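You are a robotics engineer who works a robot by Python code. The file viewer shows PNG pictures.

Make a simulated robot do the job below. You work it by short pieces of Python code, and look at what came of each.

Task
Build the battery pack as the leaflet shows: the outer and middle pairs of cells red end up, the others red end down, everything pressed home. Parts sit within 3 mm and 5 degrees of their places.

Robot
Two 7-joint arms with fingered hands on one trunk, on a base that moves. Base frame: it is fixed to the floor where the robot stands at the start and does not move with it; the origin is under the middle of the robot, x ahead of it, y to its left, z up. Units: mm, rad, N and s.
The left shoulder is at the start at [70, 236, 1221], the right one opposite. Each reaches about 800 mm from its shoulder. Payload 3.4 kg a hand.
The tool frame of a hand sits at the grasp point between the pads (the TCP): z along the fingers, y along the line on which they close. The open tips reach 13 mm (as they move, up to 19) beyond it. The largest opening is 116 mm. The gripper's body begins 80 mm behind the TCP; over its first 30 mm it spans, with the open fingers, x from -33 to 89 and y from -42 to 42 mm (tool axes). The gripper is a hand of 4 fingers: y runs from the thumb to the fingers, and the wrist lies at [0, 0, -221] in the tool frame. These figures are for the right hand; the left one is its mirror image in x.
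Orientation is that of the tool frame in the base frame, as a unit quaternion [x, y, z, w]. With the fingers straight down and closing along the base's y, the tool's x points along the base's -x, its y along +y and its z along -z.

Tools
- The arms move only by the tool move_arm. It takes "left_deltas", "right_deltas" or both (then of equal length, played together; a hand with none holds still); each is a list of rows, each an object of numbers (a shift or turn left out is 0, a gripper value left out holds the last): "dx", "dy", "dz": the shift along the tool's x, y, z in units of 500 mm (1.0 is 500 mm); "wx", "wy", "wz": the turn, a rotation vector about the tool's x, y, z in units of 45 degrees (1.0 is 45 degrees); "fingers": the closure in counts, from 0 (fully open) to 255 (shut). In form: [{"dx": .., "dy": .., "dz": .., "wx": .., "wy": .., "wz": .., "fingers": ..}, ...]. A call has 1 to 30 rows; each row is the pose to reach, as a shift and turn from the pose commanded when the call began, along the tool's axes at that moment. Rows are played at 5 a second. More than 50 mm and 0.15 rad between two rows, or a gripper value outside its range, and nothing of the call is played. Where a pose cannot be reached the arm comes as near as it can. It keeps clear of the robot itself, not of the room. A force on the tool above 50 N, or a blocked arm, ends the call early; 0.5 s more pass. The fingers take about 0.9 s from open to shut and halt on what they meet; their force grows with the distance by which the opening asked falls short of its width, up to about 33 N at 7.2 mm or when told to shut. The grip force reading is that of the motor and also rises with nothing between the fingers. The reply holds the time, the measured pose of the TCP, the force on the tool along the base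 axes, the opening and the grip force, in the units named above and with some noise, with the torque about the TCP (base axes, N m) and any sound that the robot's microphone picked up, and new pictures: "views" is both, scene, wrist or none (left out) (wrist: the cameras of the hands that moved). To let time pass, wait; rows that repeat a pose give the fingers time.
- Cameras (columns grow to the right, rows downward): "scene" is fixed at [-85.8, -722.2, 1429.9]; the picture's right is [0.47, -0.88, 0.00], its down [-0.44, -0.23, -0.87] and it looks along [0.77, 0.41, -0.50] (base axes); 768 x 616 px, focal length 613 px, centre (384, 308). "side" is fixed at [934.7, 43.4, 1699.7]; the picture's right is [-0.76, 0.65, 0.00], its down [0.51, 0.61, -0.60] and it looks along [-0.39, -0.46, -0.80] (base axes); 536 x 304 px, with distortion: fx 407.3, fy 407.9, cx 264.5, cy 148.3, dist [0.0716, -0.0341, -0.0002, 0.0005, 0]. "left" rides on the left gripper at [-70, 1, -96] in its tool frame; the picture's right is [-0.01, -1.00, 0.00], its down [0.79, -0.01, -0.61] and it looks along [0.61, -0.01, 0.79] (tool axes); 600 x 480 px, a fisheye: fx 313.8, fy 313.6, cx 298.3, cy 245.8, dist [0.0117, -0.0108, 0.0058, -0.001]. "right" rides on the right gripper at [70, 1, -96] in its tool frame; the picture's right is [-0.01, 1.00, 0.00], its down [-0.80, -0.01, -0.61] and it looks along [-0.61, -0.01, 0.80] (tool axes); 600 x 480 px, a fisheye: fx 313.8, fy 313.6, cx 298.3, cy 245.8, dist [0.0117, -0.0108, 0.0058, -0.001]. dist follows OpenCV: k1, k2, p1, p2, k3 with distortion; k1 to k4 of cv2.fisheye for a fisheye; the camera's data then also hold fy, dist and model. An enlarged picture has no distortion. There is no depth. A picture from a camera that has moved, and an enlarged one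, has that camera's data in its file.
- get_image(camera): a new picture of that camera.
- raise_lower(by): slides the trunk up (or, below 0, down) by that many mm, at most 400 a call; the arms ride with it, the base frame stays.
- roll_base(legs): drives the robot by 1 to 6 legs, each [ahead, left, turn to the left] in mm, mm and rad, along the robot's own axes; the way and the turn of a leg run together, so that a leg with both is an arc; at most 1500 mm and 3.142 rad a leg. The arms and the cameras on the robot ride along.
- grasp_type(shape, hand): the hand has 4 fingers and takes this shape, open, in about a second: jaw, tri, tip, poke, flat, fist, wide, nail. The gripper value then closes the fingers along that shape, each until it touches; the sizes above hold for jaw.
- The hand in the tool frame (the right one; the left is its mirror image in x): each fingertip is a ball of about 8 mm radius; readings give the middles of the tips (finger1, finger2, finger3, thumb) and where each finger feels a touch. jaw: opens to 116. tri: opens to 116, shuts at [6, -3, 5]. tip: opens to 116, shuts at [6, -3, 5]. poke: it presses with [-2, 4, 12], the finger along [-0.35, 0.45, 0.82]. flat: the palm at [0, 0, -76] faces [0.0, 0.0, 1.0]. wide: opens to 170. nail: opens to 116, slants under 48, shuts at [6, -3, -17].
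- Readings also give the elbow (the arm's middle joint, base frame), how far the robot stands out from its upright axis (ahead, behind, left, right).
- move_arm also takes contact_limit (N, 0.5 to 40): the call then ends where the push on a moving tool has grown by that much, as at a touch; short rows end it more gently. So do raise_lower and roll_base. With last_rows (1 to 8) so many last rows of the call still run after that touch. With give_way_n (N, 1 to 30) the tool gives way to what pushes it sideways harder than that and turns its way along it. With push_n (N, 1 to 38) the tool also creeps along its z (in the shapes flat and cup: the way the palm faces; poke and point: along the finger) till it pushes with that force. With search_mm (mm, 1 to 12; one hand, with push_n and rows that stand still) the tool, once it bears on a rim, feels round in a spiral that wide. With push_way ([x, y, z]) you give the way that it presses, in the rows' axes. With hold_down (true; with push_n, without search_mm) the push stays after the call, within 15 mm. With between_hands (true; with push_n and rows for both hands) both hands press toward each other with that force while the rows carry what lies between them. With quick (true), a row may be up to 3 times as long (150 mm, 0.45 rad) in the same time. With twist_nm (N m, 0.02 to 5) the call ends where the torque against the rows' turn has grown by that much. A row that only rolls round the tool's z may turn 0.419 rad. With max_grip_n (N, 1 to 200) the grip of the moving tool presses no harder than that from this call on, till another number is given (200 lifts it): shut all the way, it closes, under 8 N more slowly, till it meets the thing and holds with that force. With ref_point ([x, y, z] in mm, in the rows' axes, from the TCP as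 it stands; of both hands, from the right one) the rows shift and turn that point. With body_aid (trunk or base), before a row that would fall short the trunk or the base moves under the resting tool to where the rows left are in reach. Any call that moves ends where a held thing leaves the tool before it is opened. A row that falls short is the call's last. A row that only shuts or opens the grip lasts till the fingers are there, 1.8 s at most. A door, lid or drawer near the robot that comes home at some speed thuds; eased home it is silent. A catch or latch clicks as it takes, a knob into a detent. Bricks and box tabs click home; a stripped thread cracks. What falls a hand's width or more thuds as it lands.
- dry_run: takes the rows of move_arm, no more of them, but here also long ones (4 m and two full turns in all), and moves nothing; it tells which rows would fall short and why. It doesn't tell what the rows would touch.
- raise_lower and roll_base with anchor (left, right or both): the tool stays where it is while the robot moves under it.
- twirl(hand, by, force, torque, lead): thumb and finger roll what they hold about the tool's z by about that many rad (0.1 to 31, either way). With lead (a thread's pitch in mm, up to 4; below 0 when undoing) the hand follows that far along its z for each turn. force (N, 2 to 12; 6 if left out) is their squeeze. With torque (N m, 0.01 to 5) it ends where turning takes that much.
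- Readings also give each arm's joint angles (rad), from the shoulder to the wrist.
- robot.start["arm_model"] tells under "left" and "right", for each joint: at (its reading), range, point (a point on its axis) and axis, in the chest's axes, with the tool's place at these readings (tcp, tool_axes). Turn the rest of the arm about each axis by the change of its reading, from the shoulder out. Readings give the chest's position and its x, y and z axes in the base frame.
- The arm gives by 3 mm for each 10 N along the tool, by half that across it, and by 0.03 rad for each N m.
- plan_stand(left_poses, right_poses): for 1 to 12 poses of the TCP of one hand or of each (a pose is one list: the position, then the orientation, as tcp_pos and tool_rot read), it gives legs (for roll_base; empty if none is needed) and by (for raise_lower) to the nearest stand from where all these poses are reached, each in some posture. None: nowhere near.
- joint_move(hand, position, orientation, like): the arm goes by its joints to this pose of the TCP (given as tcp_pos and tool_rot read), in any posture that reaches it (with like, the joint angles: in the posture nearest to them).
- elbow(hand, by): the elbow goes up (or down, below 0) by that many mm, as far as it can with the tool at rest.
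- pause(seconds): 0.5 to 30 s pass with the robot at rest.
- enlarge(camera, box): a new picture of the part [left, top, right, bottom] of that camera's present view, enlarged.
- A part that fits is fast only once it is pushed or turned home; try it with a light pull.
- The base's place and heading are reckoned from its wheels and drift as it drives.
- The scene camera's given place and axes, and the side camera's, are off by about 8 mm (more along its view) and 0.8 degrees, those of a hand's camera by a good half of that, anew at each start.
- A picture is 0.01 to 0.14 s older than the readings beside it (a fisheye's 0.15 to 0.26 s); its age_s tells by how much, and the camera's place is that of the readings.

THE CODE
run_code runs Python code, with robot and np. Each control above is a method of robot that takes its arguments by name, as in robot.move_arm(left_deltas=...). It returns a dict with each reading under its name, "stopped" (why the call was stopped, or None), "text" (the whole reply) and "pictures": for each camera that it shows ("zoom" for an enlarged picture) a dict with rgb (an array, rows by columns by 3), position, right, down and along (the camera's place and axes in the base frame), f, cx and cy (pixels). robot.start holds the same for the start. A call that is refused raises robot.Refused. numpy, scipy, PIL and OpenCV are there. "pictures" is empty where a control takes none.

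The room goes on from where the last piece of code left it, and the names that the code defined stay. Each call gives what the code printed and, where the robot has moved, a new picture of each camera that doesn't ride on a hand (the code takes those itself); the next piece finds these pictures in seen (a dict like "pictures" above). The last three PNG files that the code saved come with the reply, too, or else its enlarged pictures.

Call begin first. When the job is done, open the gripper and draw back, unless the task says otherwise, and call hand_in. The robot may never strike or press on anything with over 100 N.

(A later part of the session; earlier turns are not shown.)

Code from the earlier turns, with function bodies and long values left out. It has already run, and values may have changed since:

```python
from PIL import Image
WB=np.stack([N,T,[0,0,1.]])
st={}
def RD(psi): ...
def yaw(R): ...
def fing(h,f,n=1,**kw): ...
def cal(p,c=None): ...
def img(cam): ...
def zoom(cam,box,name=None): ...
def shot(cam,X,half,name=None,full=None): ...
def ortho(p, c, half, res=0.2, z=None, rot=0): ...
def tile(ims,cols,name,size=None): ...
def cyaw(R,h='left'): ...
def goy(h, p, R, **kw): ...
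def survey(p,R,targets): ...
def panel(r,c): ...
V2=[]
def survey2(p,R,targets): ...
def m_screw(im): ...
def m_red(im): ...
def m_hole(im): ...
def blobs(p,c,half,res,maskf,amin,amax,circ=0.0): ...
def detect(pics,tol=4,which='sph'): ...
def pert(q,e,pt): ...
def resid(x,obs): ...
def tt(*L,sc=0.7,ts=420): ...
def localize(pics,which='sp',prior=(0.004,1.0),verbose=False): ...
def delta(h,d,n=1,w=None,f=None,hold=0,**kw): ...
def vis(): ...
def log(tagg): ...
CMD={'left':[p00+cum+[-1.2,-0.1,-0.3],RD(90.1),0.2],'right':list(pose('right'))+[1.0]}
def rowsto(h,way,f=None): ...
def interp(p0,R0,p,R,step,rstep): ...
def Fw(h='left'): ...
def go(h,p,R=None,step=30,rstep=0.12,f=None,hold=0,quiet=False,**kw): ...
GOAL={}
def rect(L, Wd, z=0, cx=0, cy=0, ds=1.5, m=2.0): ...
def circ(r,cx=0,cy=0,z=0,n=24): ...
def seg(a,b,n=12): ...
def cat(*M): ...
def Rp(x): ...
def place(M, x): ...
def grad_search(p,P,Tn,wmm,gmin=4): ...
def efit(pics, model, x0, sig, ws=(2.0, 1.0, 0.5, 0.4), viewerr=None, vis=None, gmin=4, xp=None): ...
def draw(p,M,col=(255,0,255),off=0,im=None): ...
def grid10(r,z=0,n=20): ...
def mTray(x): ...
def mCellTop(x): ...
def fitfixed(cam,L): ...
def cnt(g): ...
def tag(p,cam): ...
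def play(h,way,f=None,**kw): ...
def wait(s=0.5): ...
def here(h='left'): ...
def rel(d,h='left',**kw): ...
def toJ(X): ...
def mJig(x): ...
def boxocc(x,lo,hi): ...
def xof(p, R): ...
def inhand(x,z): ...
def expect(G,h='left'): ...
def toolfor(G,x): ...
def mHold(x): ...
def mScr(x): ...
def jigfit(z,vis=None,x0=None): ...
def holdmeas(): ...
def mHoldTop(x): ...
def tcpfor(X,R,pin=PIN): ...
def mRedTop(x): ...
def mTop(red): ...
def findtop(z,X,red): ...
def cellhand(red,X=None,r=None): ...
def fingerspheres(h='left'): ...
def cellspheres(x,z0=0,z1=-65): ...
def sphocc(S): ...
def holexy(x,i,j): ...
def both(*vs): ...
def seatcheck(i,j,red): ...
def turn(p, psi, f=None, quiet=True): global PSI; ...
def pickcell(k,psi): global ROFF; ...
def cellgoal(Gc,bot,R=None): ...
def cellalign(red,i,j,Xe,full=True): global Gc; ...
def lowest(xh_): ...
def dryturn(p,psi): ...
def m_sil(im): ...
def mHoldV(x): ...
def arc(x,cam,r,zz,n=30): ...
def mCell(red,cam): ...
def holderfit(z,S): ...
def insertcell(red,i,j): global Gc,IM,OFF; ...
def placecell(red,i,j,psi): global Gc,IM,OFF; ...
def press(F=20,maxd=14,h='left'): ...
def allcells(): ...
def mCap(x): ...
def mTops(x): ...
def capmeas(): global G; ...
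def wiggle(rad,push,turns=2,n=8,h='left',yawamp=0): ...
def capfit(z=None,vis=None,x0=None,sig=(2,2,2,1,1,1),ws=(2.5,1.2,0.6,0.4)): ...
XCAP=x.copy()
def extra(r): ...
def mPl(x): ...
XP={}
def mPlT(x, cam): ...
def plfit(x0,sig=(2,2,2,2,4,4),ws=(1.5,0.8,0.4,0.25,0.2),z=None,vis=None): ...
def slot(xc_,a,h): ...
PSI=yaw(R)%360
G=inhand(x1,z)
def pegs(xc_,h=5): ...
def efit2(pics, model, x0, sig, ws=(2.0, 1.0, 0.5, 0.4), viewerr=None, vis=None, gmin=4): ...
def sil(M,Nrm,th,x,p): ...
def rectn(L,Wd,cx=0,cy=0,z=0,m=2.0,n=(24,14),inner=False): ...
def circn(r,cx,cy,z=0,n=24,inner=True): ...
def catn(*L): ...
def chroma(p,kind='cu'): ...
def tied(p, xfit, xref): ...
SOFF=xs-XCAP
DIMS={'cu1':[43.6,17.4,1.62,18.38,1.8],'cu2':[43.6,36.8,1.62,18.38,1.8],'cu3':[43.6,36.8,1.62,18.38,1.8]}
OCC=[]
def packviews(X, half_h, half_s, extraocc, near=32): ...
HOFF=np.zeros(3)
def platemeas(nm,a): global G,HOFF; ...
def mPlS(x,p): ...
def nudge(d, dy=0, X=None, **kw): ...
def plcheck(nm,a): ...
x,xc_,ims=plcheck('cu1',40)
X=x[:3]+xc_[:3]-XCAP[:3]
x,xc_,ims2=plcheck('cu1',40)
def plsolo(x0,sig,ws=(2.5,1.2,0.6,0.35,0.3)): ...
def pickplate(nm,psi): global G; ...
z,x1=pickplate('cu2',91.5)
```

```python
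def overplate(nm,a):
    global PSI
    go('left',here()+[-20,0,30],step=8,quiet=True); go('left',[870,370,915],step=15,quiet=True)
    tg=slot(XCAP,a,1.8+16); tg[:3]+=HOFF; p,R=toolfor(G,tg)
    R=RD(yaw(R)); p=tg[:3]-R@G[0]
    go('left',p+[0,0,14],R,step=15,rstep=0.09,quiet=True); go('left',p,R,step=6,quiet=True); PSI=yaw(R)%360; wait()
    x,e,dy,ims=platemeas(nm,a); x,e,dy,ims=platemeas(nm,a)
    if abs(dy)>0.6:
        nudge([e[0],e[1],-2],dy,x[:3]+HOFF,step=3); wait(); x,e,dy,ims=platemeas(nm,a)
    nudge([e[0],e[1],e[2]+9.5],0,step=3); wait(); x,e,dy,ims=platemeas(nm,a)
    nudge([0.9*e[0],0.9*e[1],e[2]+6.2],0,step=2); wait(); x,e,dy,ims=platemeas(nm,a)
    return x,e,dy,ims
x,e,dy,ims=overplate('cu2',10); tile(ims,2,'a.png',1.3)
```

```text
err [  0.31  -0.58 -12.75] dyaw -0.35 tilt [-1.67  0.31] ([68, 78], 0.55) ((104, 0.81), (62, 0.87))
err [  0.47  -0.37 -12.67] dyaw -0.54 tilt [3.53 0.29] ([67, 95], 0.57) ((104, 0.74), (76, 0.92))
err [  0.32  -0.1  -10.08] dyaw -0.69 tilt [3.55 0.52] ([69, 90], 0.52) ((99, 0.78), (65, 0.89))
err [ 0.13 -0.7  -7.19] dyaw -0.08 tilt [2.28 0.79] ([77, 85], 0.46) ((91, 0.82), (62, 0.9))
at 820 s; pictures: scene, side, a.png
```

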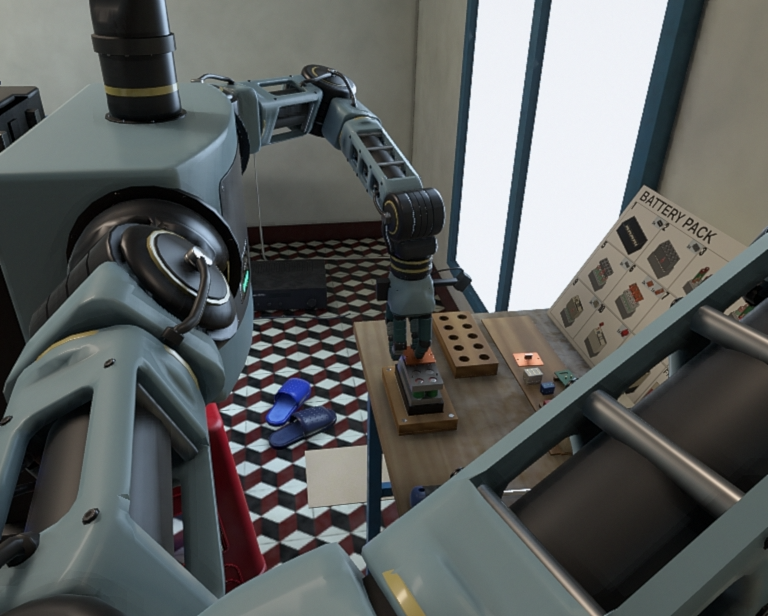

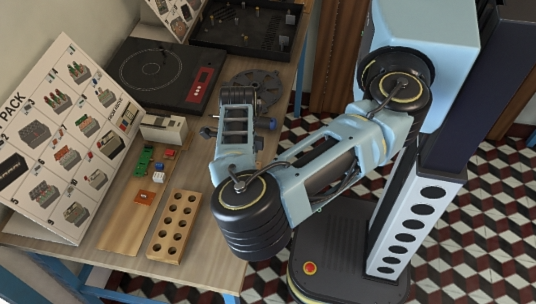

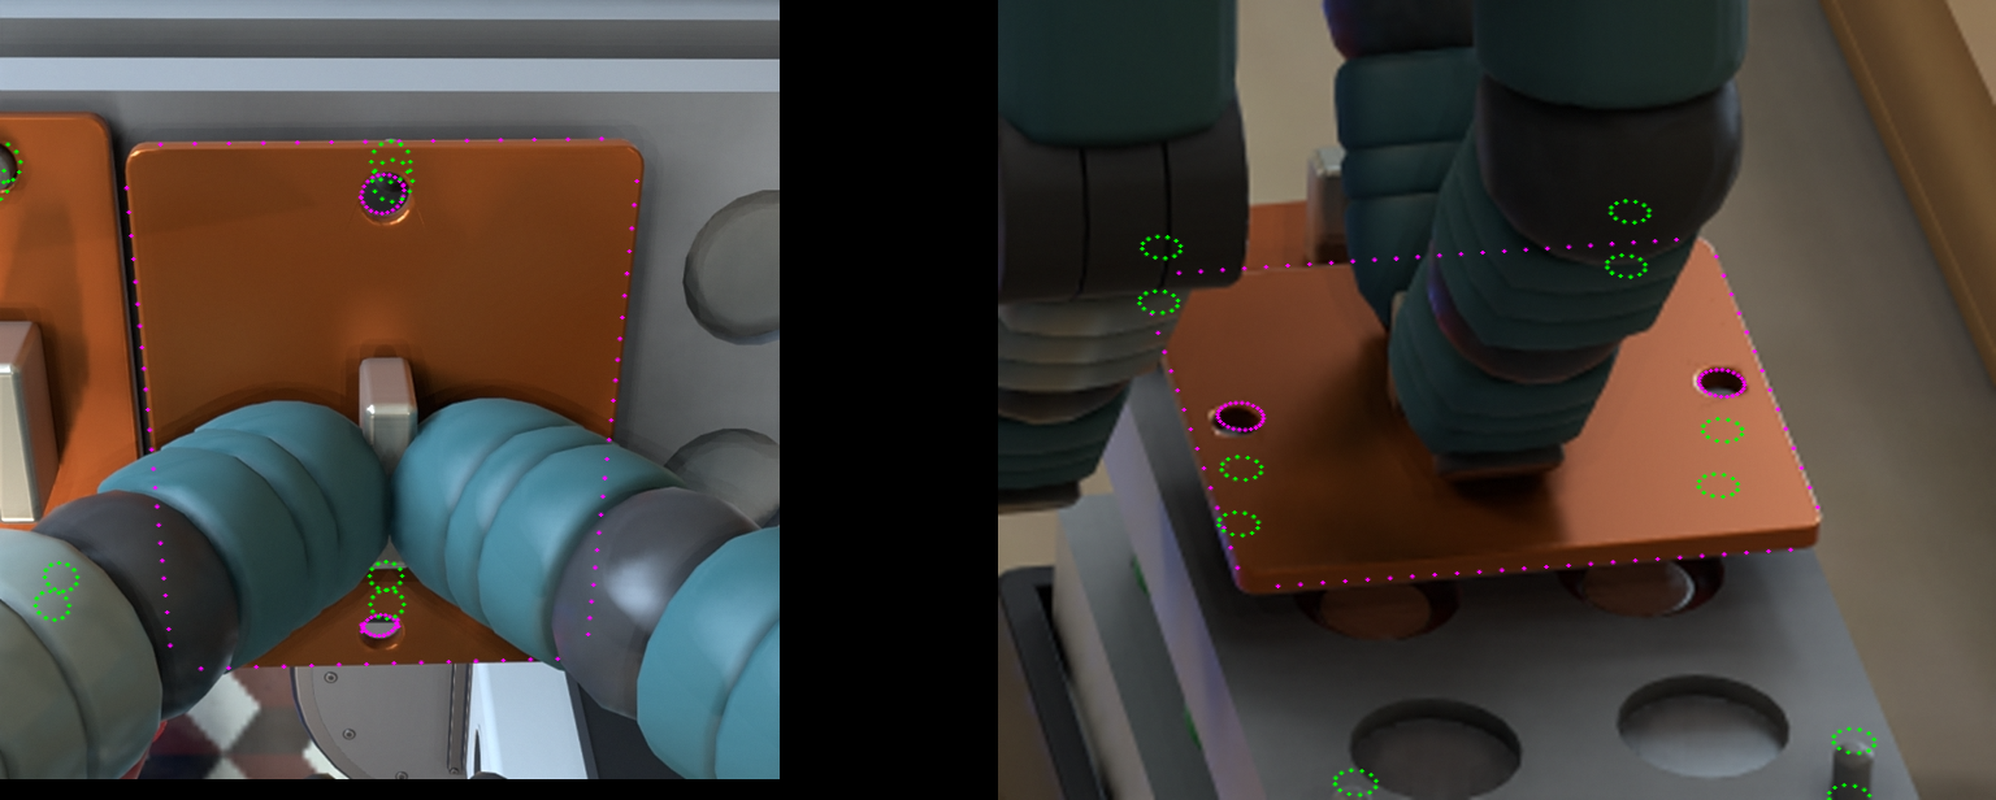

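```python
def setpsi():
    global PSI
    y=yaw(CMD['left'][1]); j7=st['left_joint angles'][6]
    PSI=y+360 if (y<-100 and j7>1) else y
setpsi(); print(PSI)
nudge([0.1,-0.5,-1.3],0); wait(); x,e,dy,ims=platemeas('cu2',10)
nudge([0,0,-2.7],0,step=1.2,hold=2); print(WB@np.array(st['left_mean force'])); x,e,dy,ims=platemeas('cu2',10)
tile([shot('left',x[:3],29),shot('scene',x[:3],27)],2,'a.png',1.3)
```

```text
1.0235229977881528
err [-0.78  0.05 -5.82] dyaw -0.35 tilt [2.63 0.74] ([67, 90], 0.53) ((78, 0.81), (62, 0.85))
[ 0.77  0.33 -0.09]
err [-0.46  0.31 -3.69] dyaw -0.34 tilt [2.69 0.74] ([72, 94], 0.46) ((77, 0.78), (59, 0.81))
at 823 s; pictures: scene, side, a.png
```

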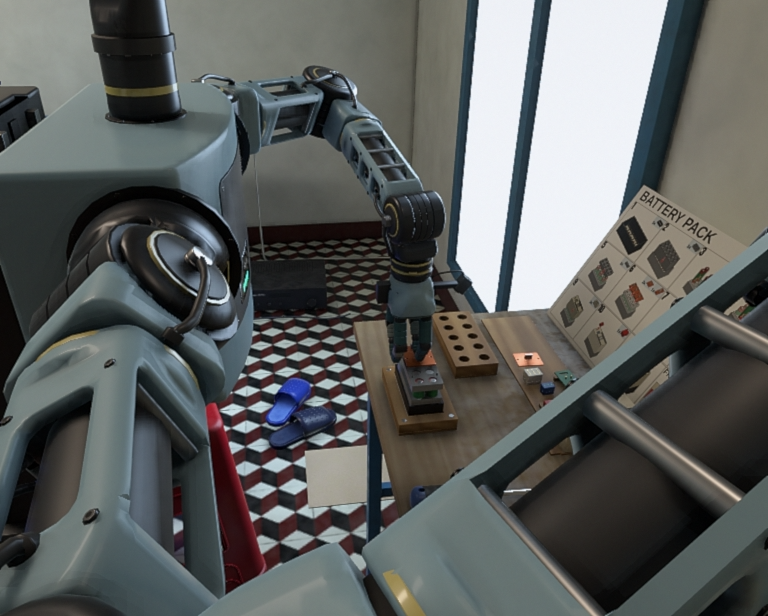

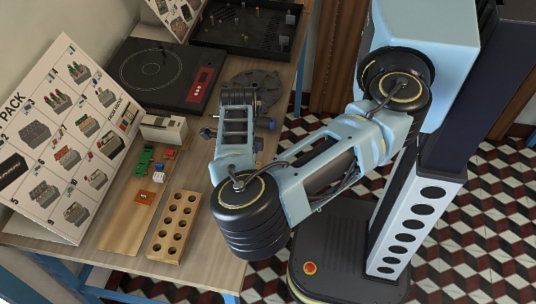

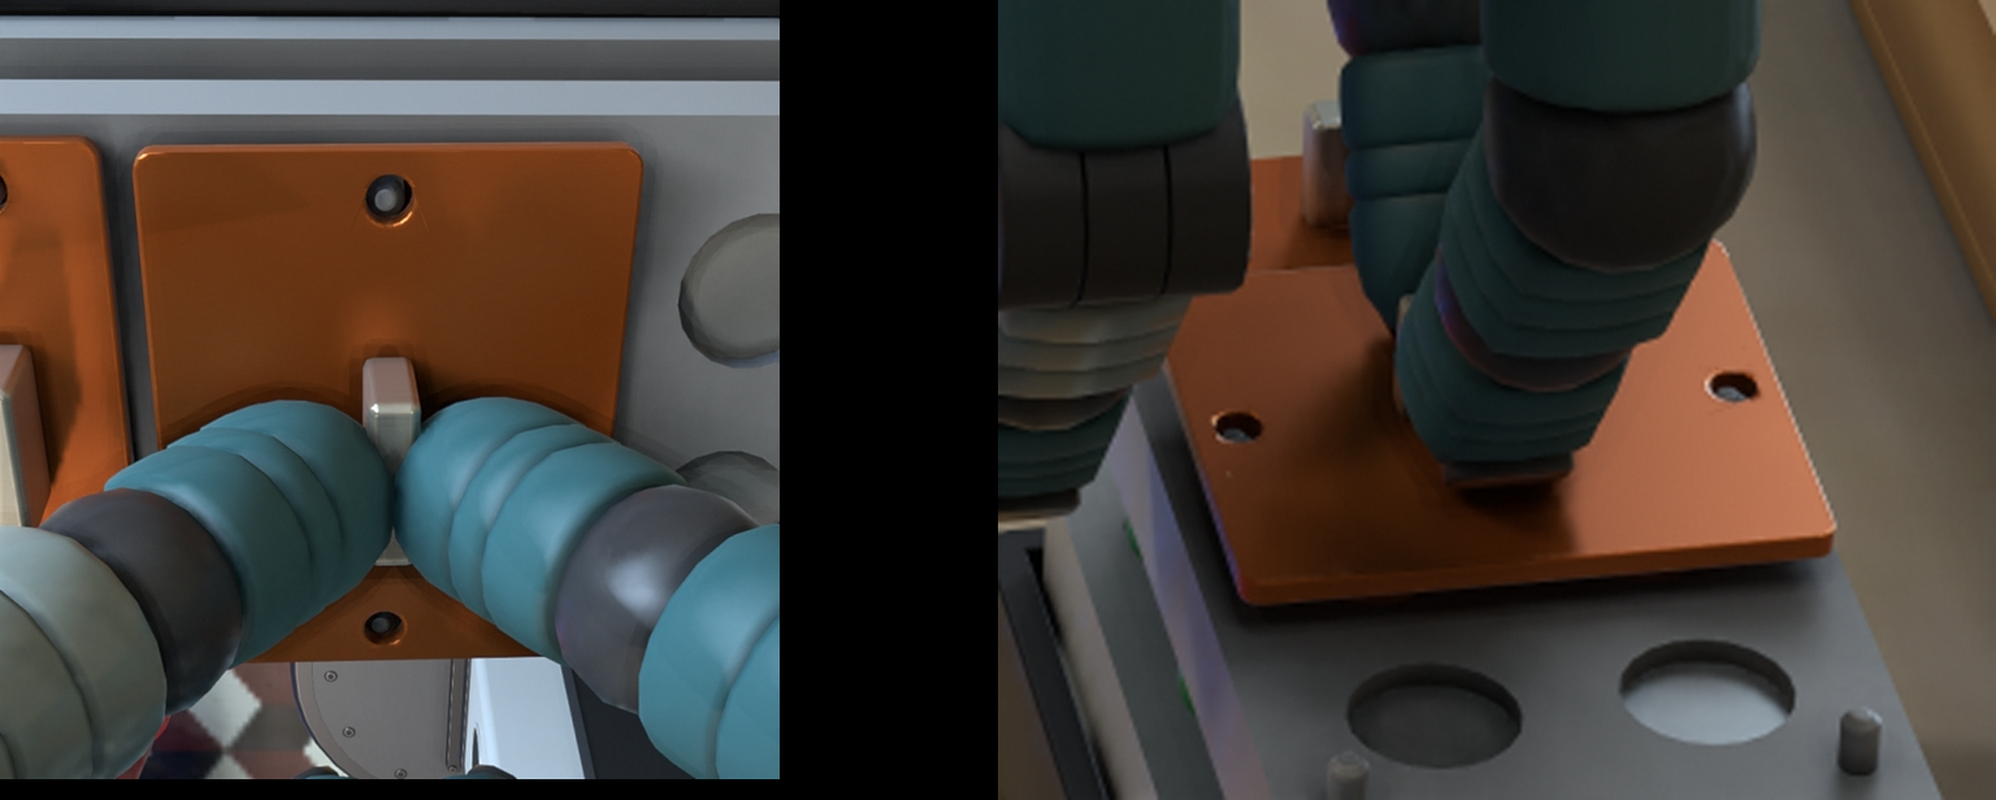

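```python
def seatplate(nm,a):
    r=rel([0,0,-6],step=1,contact_limit=3.5); x,e,dy,ims=platemeas(nm,a)
    assert abs(e[2])<1.5
    fing('left',cnt(13)); rel([0,0,13],step=3,quiet=True); wait()
    x,xc_,ims=plcheck(nm,a)
    fing('left',255,max_grip_n=200)
    X=x[:3]+xc_[:3]-XCAP[:3]; go('left',tcpfor(X+[0,0,24],GOAL['left']),quiet=True)
    press(12)
    rel([0,0,6],f=cnt(14),quiet=True); wait()
    x,xc_,ims2=plcheck(nm,a); tile(ims2,2,'a.png')
    OCC.append(boxocc(slot(XCAP,a,1.8),[-23,-19.5,-3],[23,19.5,1])); OCC.append(boxocc(slot(XCAP,a,1.8),[-8.5,-3,0],[8.5,3,11]))
nudge([-0.2,0.15,-1.1],0)
seatplate('cu2',10)
```

```text
>> heard: snap
   >> stopped in row 5 (left hand): the force on the tool changed by as much as was asked; the commanded pose now lies on the row's line, as far along as th
left p [700.08 264.83 892.7 ] yaw 0.6 z [ 0.  0. -1.] F [-1.02  0.15  1.3 ] gap 0.0 grip 5.9 stop stopped in row 5 (left hand): the force on the tool changed by as much as was asked; the commanded pose now lies on the row's line, as far along as the tool got
err [-0.16 -0.13 -0.39] dyaw -0.14 tilt [0.9  0.71] ([67, 83], 0.57) ((76, 0.78), (59, 0.71))
cu2 off its seat by [-0.11  0.07  0.47  0.08  1.25 -0.23] ([65, 93], 0.7)
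   >> stopped in row 7 (left hand): the force on the tool changed by as much as was asked; the commanded pose now lies on the row's line, as far along as th
  touch at 898.4 [(np.float64(0.4), 3.2), (np.float64(0.4), 6.6), (np.float64(0.3), 10.9), (np.float64(-1.3), 13.1)]
cu2 off its seat by [-0.1   0.12  0.44  0.05  1.16 -0.28] ([66, 101], 0.74)
at 840 s; pictures: scene, side, a.png
```

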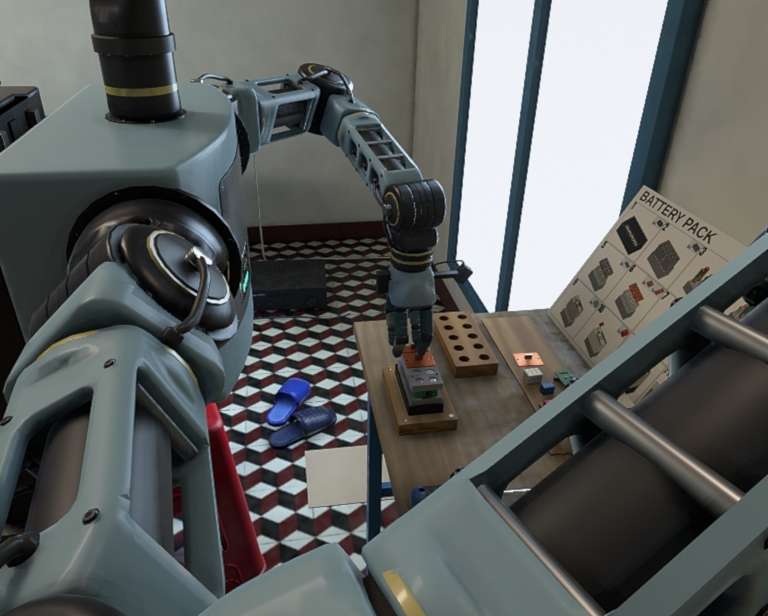

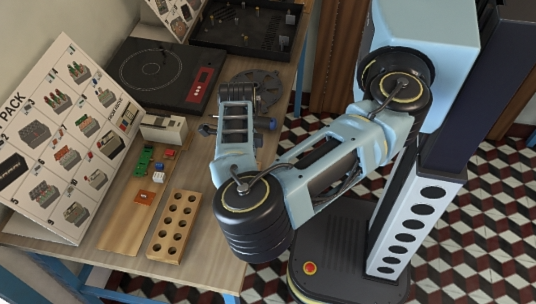

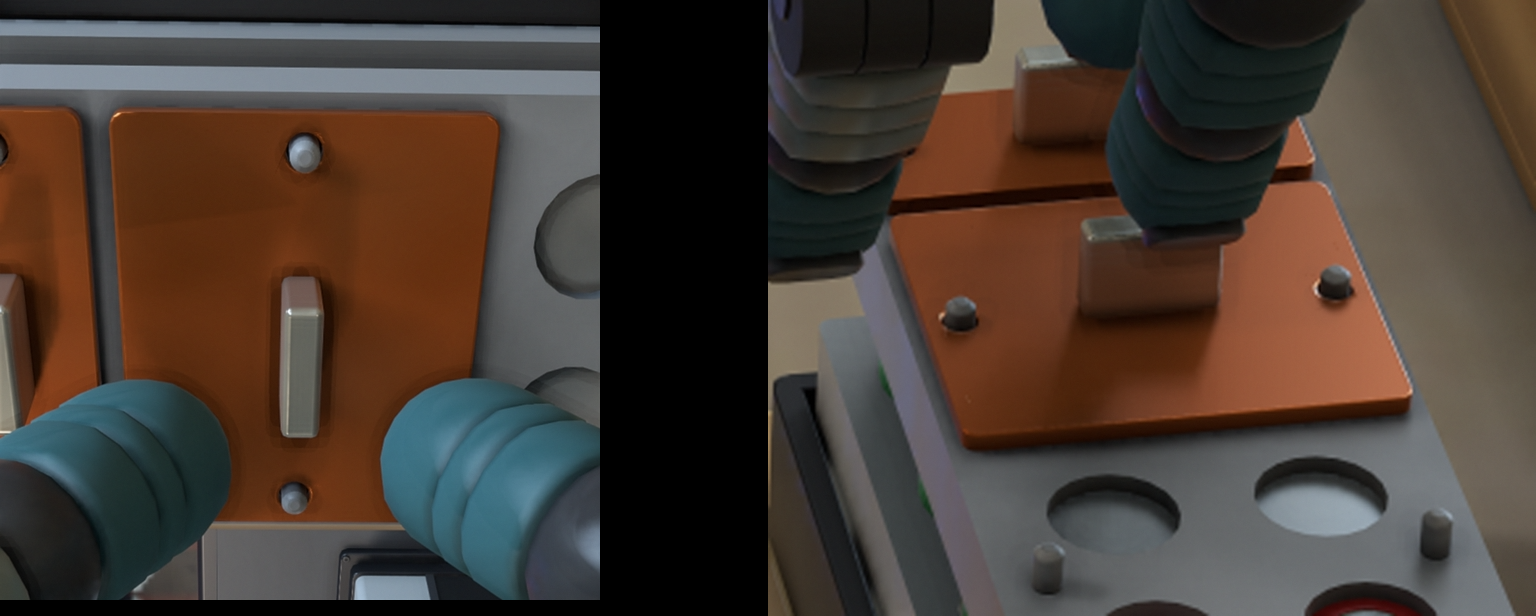

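```python
PLATES=[(40,17.4),(10,36.8)]
def mPack(x,p):
    parts=[mCap(x)]
    for a,w in PLATES:
        xs=slot(x,a,2.0); q=dict(position=p['position'],xref=slot(p.get('xref',x),a,2.0))
        M,Nn=catn(rectn(43.6,w,m=2.5)); parts.append(sil(M,Nn,2.0,xs,q))
    return cat(*parts)
def packvis(dyn):
    st_=both(*OCC); ncap=len(mCap(XCAP)[0])
    def v(p,P):
        ok=dyn(p,P); s=st_(p,P-p.get('shift',0)); s[ncap:]=True
        for o in TOPOCC: s&=o(p,P-p.get('shift',0))
        return ok&s
    return v
TOPOCC=[boxocc(slot(XCAP,a,2),[-8.5,-3,0],[8.5,3,11]) for a in(40,10)]
def packviews(X,half_h,half_s,extraocc,near=32):
    dyn=both(sphocc(fingerspheres()),*extraocc); v=packvis(dyn); f=img('left')
    zc=shot('left',0.5*(XCAP[:3]+X),62,full=f); zc['shift']=HOFF
    best=None
    for d in [(0,0),(1.3,0),(-1.3,0),(0,1.3),(0,-1.3)]:
        xc_=efit2([zc],mPack,XCAP+np.r_[HOFF+[d[0],d[1],0],0,0,0],[2,2,1.5,0.5,0,0],ws=(1.2,0.7,0.45,0.35),vis=v,gmin=3); sc=efit.q[0][0]*efit.q[1]
        if best is None or sc>best[0]: best=(sc,xc_,efit.q)
    _,xc_,qh=best
    zh=shot('left',X,half_h,full=f)
    zs=shot('scene',X,half_s); zs['shift']=SOFF[:3]
    xs=efit2([zs],mPack,XCAP+SOFF,[1,1,1,0,0,0],ws=(1.0,0.6,0.4),vis=v,gmin=3); qs=efit.q
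    packviews.dbg=[]
    for p,x in((zc,xc_),(zs,xs)):
        M=mPack(x,p); packviews.dbg.append(draw(p,(M[0][v(p,M[0])],)))
    return tied(zh,xc_,XCAP),tied(zs,xs,XCAP),xc_,(qh,qs)
z,x1=pickplate('cu3',177.7)
def overplate(nm,a):
    go('left',here()+[-20,0,30],step=8,quiet=True); go('left',[860,310,915],step=15,quiet=True)
    tg=slot(XCAP,a,1.8+16); tg[:3]+=HOFF; p,R=toolfor(G,tg)
    R=RD(yaw(R)); p=tg[:3]-R@G[0]
    go('left',p+[0,0,14],R,step=15,rstep=0.09,quiet=True); go('left',p,R,step=6,quiet=True); setpsi(); wait()
    x,e,dy,ims=platemeas(nm,a); x,e,dy,ims=platemeas(nm,a)
    if abs(dy)>0.7:
        nudge([e[0],e[1],-2],dy,x[:3]+HOFF,step=3); wait(); x,e,dy,ims=platemeas(nm,a)
    nudge([e[0],e[1],e[2]+9.5],0,step=3); wait(); x,e,dy,ims=platemeas(nm,a)
    nudge([0.9*e[0],0.9*e[1],e[2]+6.2],0,step=2); wait(); x,e,dy,ims=platemeas(nm,a)
    return x,e,dy,ims
x,e,dy,ims=overplate('cu3',-30); tile(ims+packviews.dbg,2,'a.png',1.2)
```

```text
[938.59 346.32 805.82  -2.43   0.     0.  ] ([31], 0.84)
   >> stopped in row 7 (left hand): the force on the tool changed by as much as was asked; the commanded pose now lies on the row's line, as far along as th
left p [959.39 346.66 819.2 ] yaw 177.8 z [ 0. -0. -1.] F [-0.02  0.14  0.2 ] gap 14.2 grip 0.0 stop stopped in row 7 (left hand): the force on the tool changed by as much as was asked; the commanded pose now lies on the row's line, as far along as the tool got
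13.382846299132666 None
[[-18.8, 8.1, 4.6], [19.6, 5.1, 4.3], [19.1, -6.4, 4.1], [-18.6, -7.1, 4.7]] [[-19.1, 2.4, 5.4], None, None, [-19.0, -2.0, 5.2]]
[[-18.7, 3.0, 5.4], None, None, [-18.5, -0.9, 5.2]]
[-0.75 -0.74  9.15  0.53  0.2   0.95] ([83], 0.71)
err [  0.9   -0.71 -13.98] dyaw -0.05 tilt [ 0.62 -0.48] ([67, 103], 0.66) (([93], 0.89), ([123], 0.48))
err [  0.9   -0.74 -14.04] dyaw -0.05 tilt [ 0.61 -0.52] ([67, 103], 0.71) (([114], 0.81), ([122], 0.59))
err [-0.31  0.11 -9.4 ] dyaw -0.11 tilt [ 1.7 -0.7] ([67, 102], 0.56) (([115], 0.89), ([94], 0.63))
err [ 0.5  -0.22 -6.74] dyaw 0.37 tilt [ 0.97 -0.69] ([70, 103], 0.55) (([96], 0.91), ([81], 0.63))
at 867 s; pictures: scene, side, a.png
```

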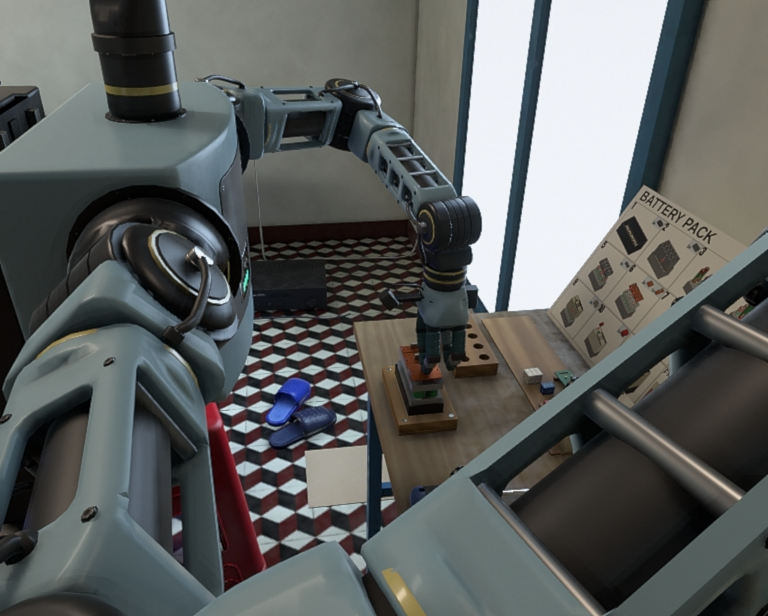

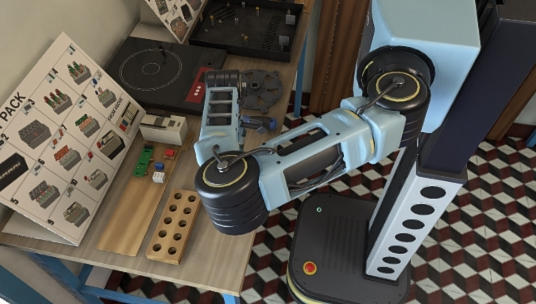

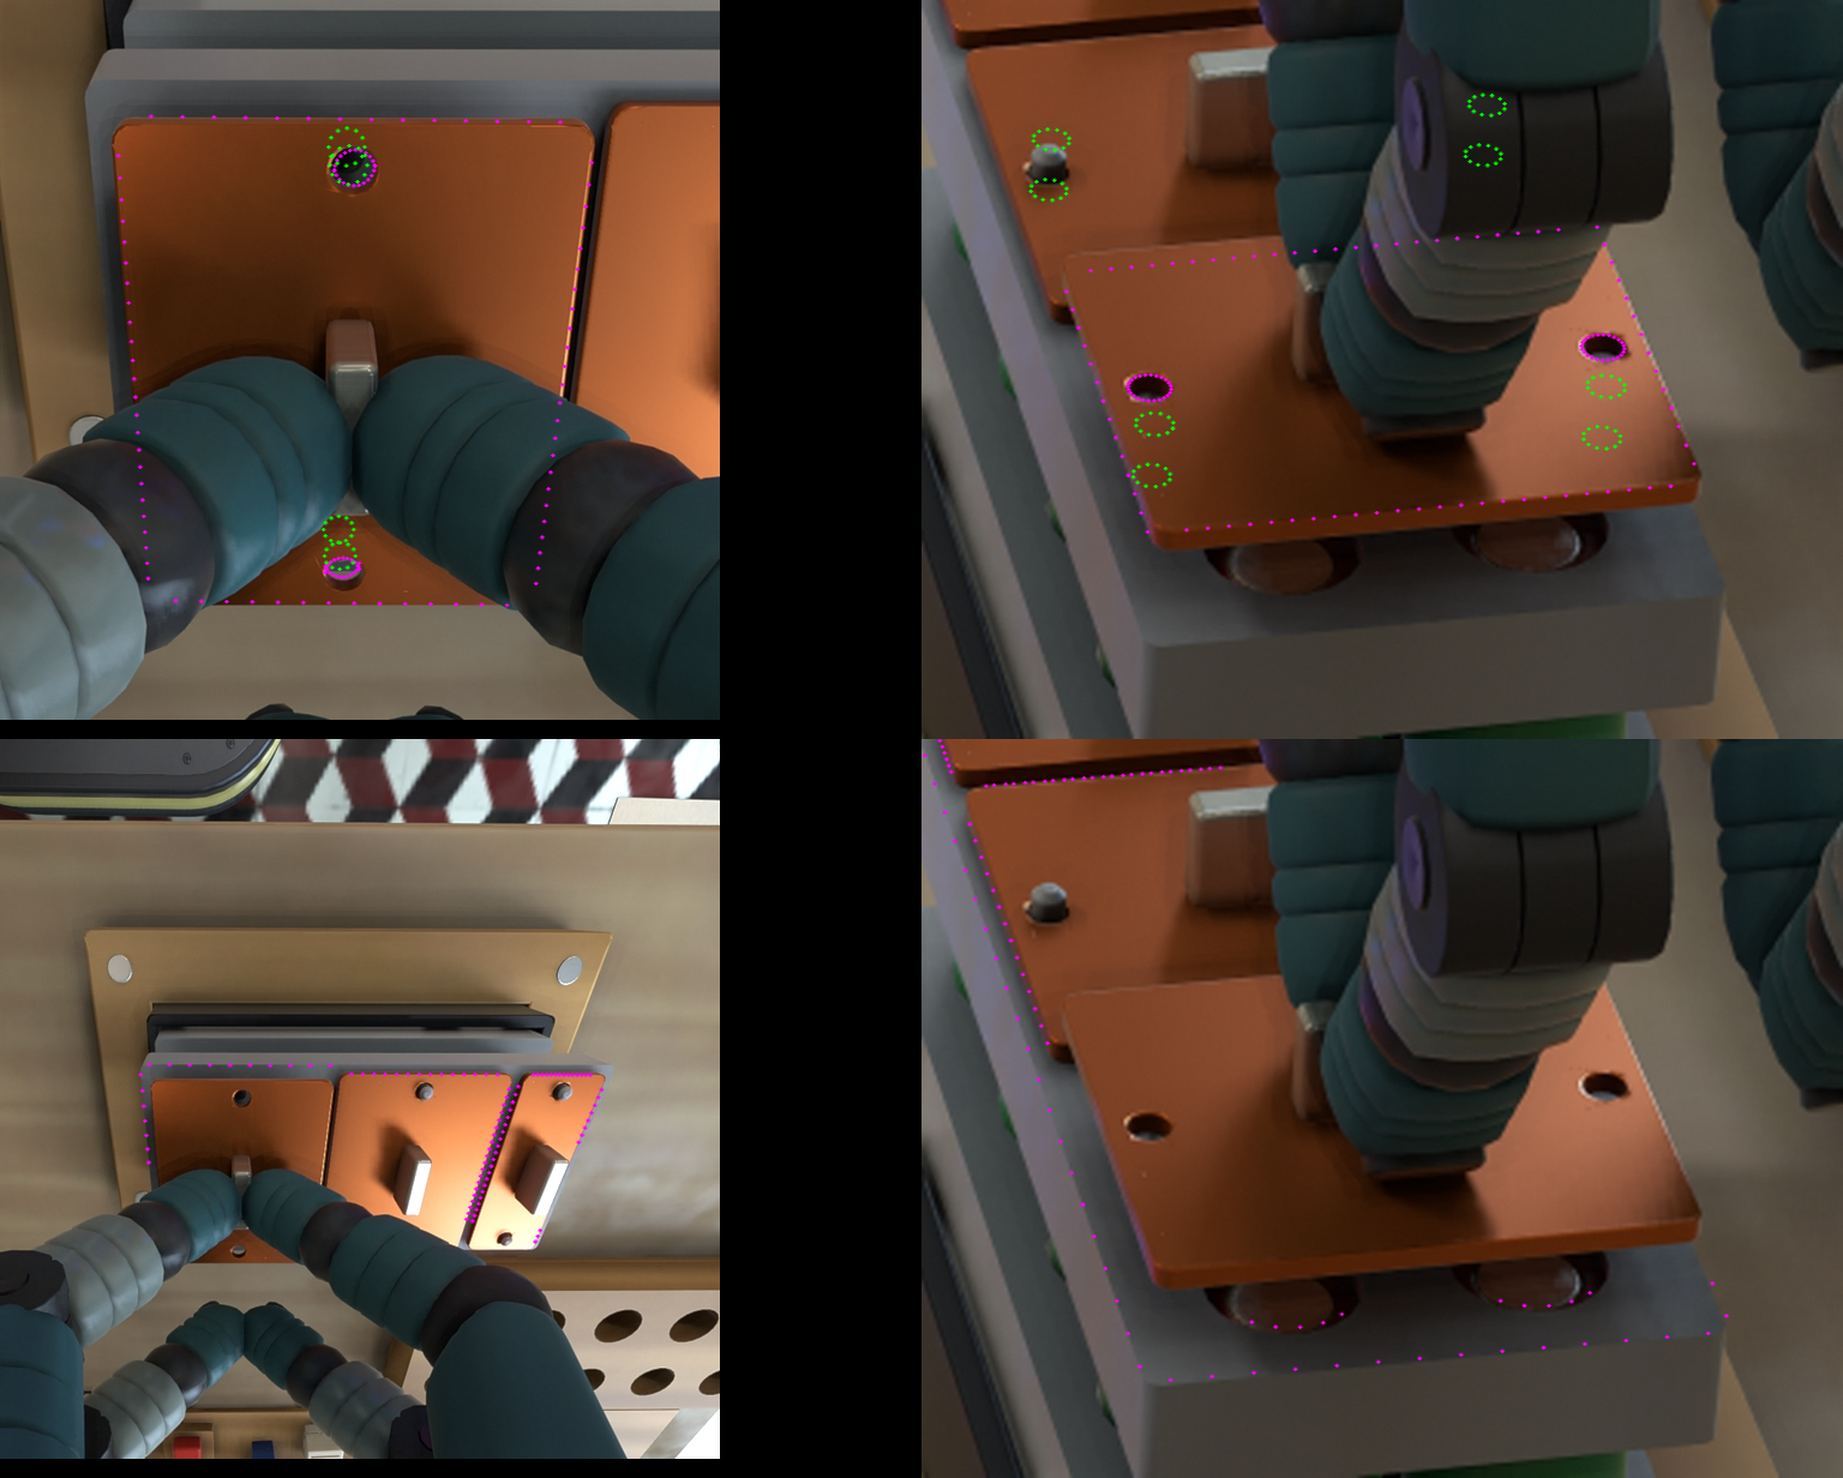

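```python
nudge([0.3,-0.25,-1.3],0); wait(); x,e,dy,ims=platemeas('cu3',-30)
nudge([0.5*e[0],0.5*e[1],-2.4],0,step=1.2,hold=2); print(WB@np.array(st['left_mean force'])); x,e,dy,ims=platemeas('cu3',-30)
tile([shot('left',x[:3],29),shot('scene',x[:3],27)],2,'a.png',1.3)
```

```text
err [ 0.32 -0.11 -4.78] dyaw 0.28 tilt [ 0.5  -0.75] ([66, 102], 0.71) (([106], 0.89), ([81], 0.74))
[ 0.21  0.12 -0.55]
err [-0.31 -0.05 -1.92] dyaw 0.33 tilt [-0.47 -1.63] ([69, 102], 0.59) (([101], 0.8), ([47], 0.74))
at 869 s; pictures: scene, side, a.png
```

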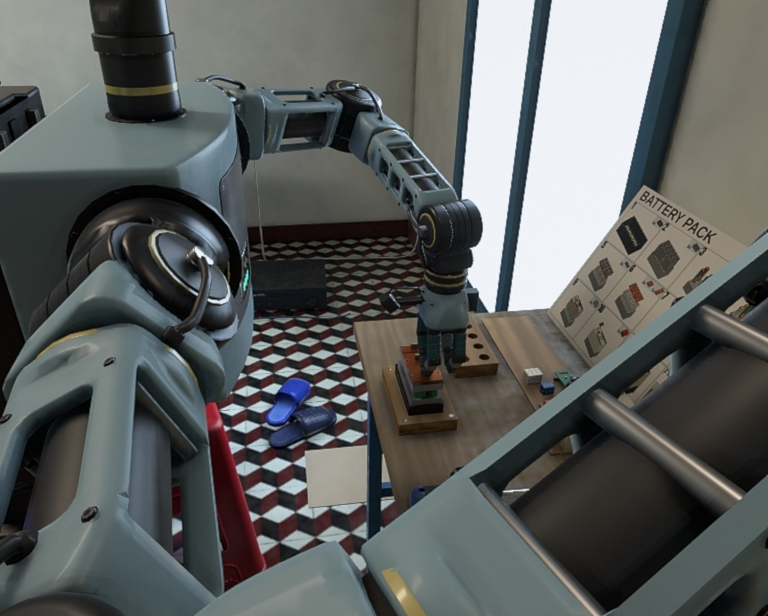

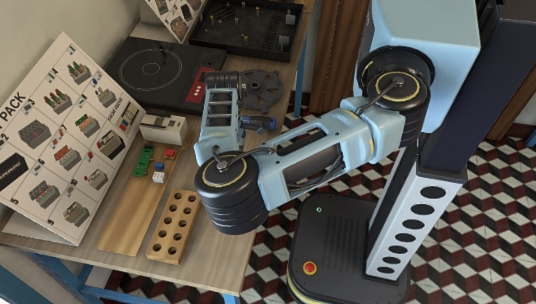

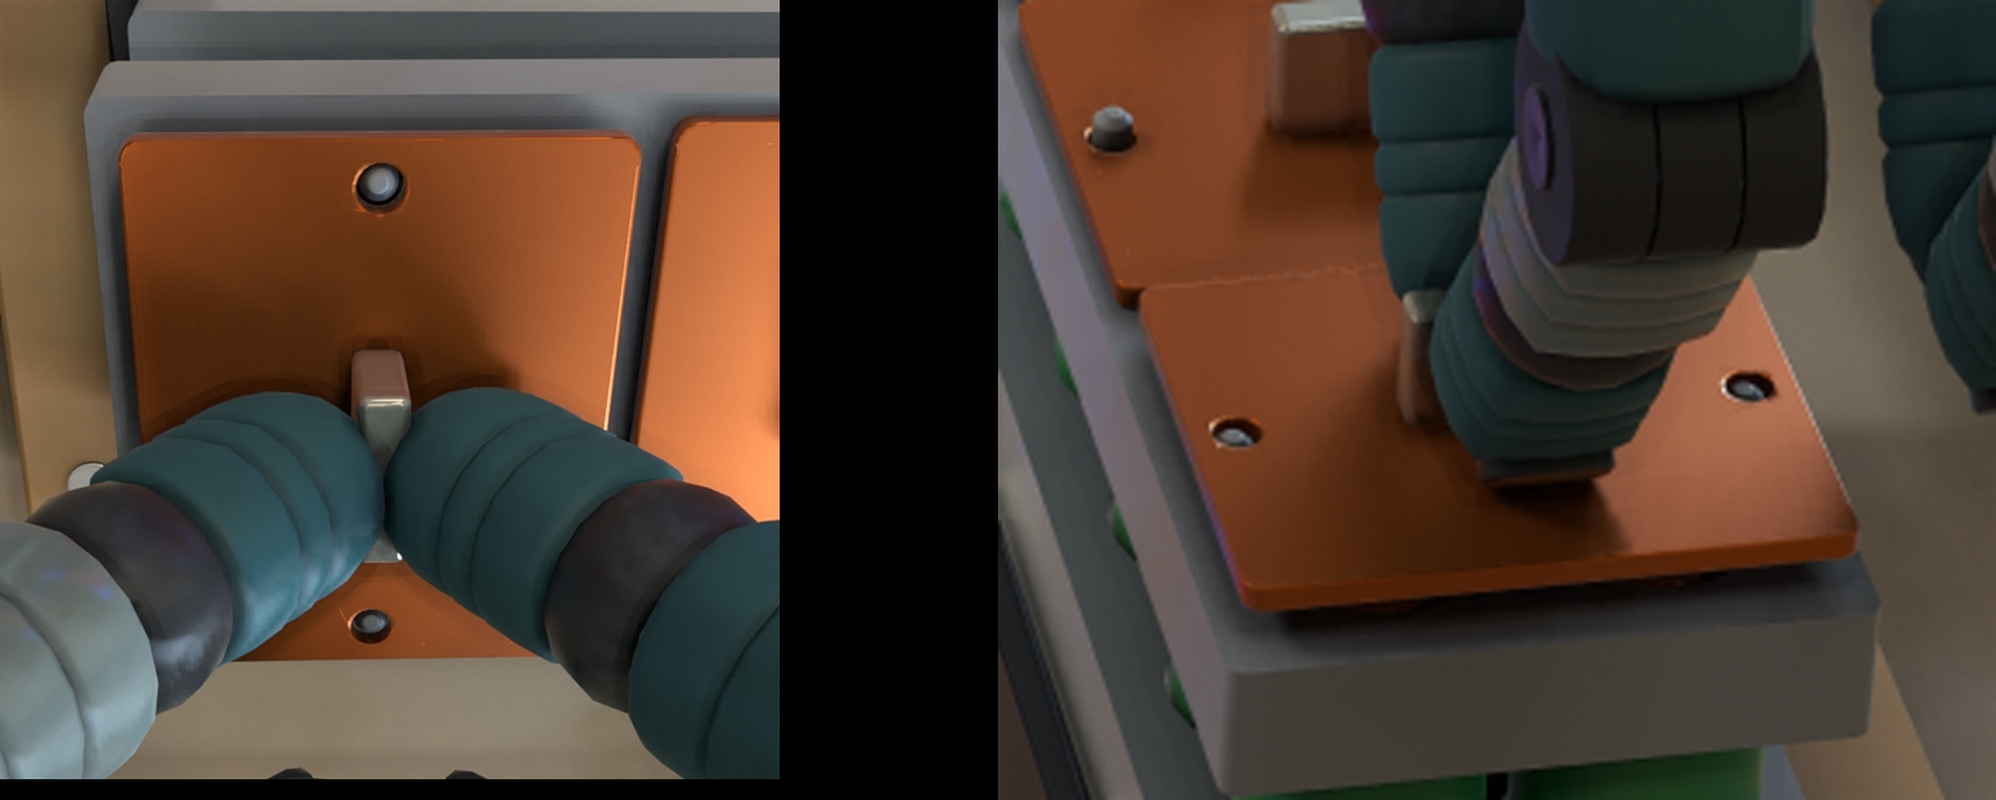

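```python
seatplate('cu3',-30)
PLATES.append((-30,36.8)); TOPOCC.append(boxocc(slot(XCAP,-30,2),[-8.5,-3,0],[8.5,3,11]))
go('left',[*here()[:2],925],quiet=True); turn([722,250,925],91,f=cnt(70)); wait()
zt=shot('left',XCAP[:3],60); zt['shift']=HOFF
xc_=efit2([zt],mPack,XCAP+np.r_[HOFF,0,0,0],[2,2,1.5,0.5,0,0],ws=(2.5,1.2,0.7,0.45,0.35),vis=packvis(sphocc(fingerspheres())),gmin=3); print(xc_,efit.q)
ZT=tied(zt,xc_,XCAP)
Image.fromarray(np.hstack([ortho(ZT,XCAP[:3]+[0,0,11],(26,56),0.08,rot=XCAP[3]-90)])).save('b.png')
B3=[cal(v['z'][3]) for v in V2[7:10]]
tile([ortho(p,[981.5,246,818.3],(22,58),0.09,rot=6) for p in B3],1,'c.png')
```

```text
>> heard: snap
   >> stopped in row 6 (left hand): the force on the tool changed by as much as was asked; the commanded pose now lies on the row's line, as far along as th
left p [741.61 225.15 893.9 ] yaw -179.2 z [-0.  0. -1.] F [-0.8   0.11  1.2 ] gap 0.0 grip 6.0 stop stopped in row 6 (left hand): the force on the tool changed by as much as was asked; the commanded pose now lies on the row's line, as far along as the tool got
err [ 0.37  0.52 -0.82] dyaw 0.30 tilt [ 1.29 -0.62] ([60, 93], 0.59) (([106], 0.85), ([58], 0.66))
cu3 off its seat by [-0.3  -0.33  0.71 -0.23  1.35 -0.6 ] ([67, 101], 0.71)
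   >> stopped in row 7 (left hand): the force on the tool changed by as much as was asked; the commanded pose now lies on the row's line, as far along as th
  touch at 899.2 [(np.float64(0.5), 3.0), (np.float64(0.4), 6.5), (np.float64(0.4), 11.0), (np.float64(-0.9), 13.4)]
cu3 off its seat by [-0.26 -0.02  0.49 -0.15  1.35 -0.61] ([74, 100], 0.71)
[720.76 255.54 875.87  91.16   0.     0.  ] ([277], 0.73)
at 889 s; pictures: scene, side, a.png, b.png, c.png
```

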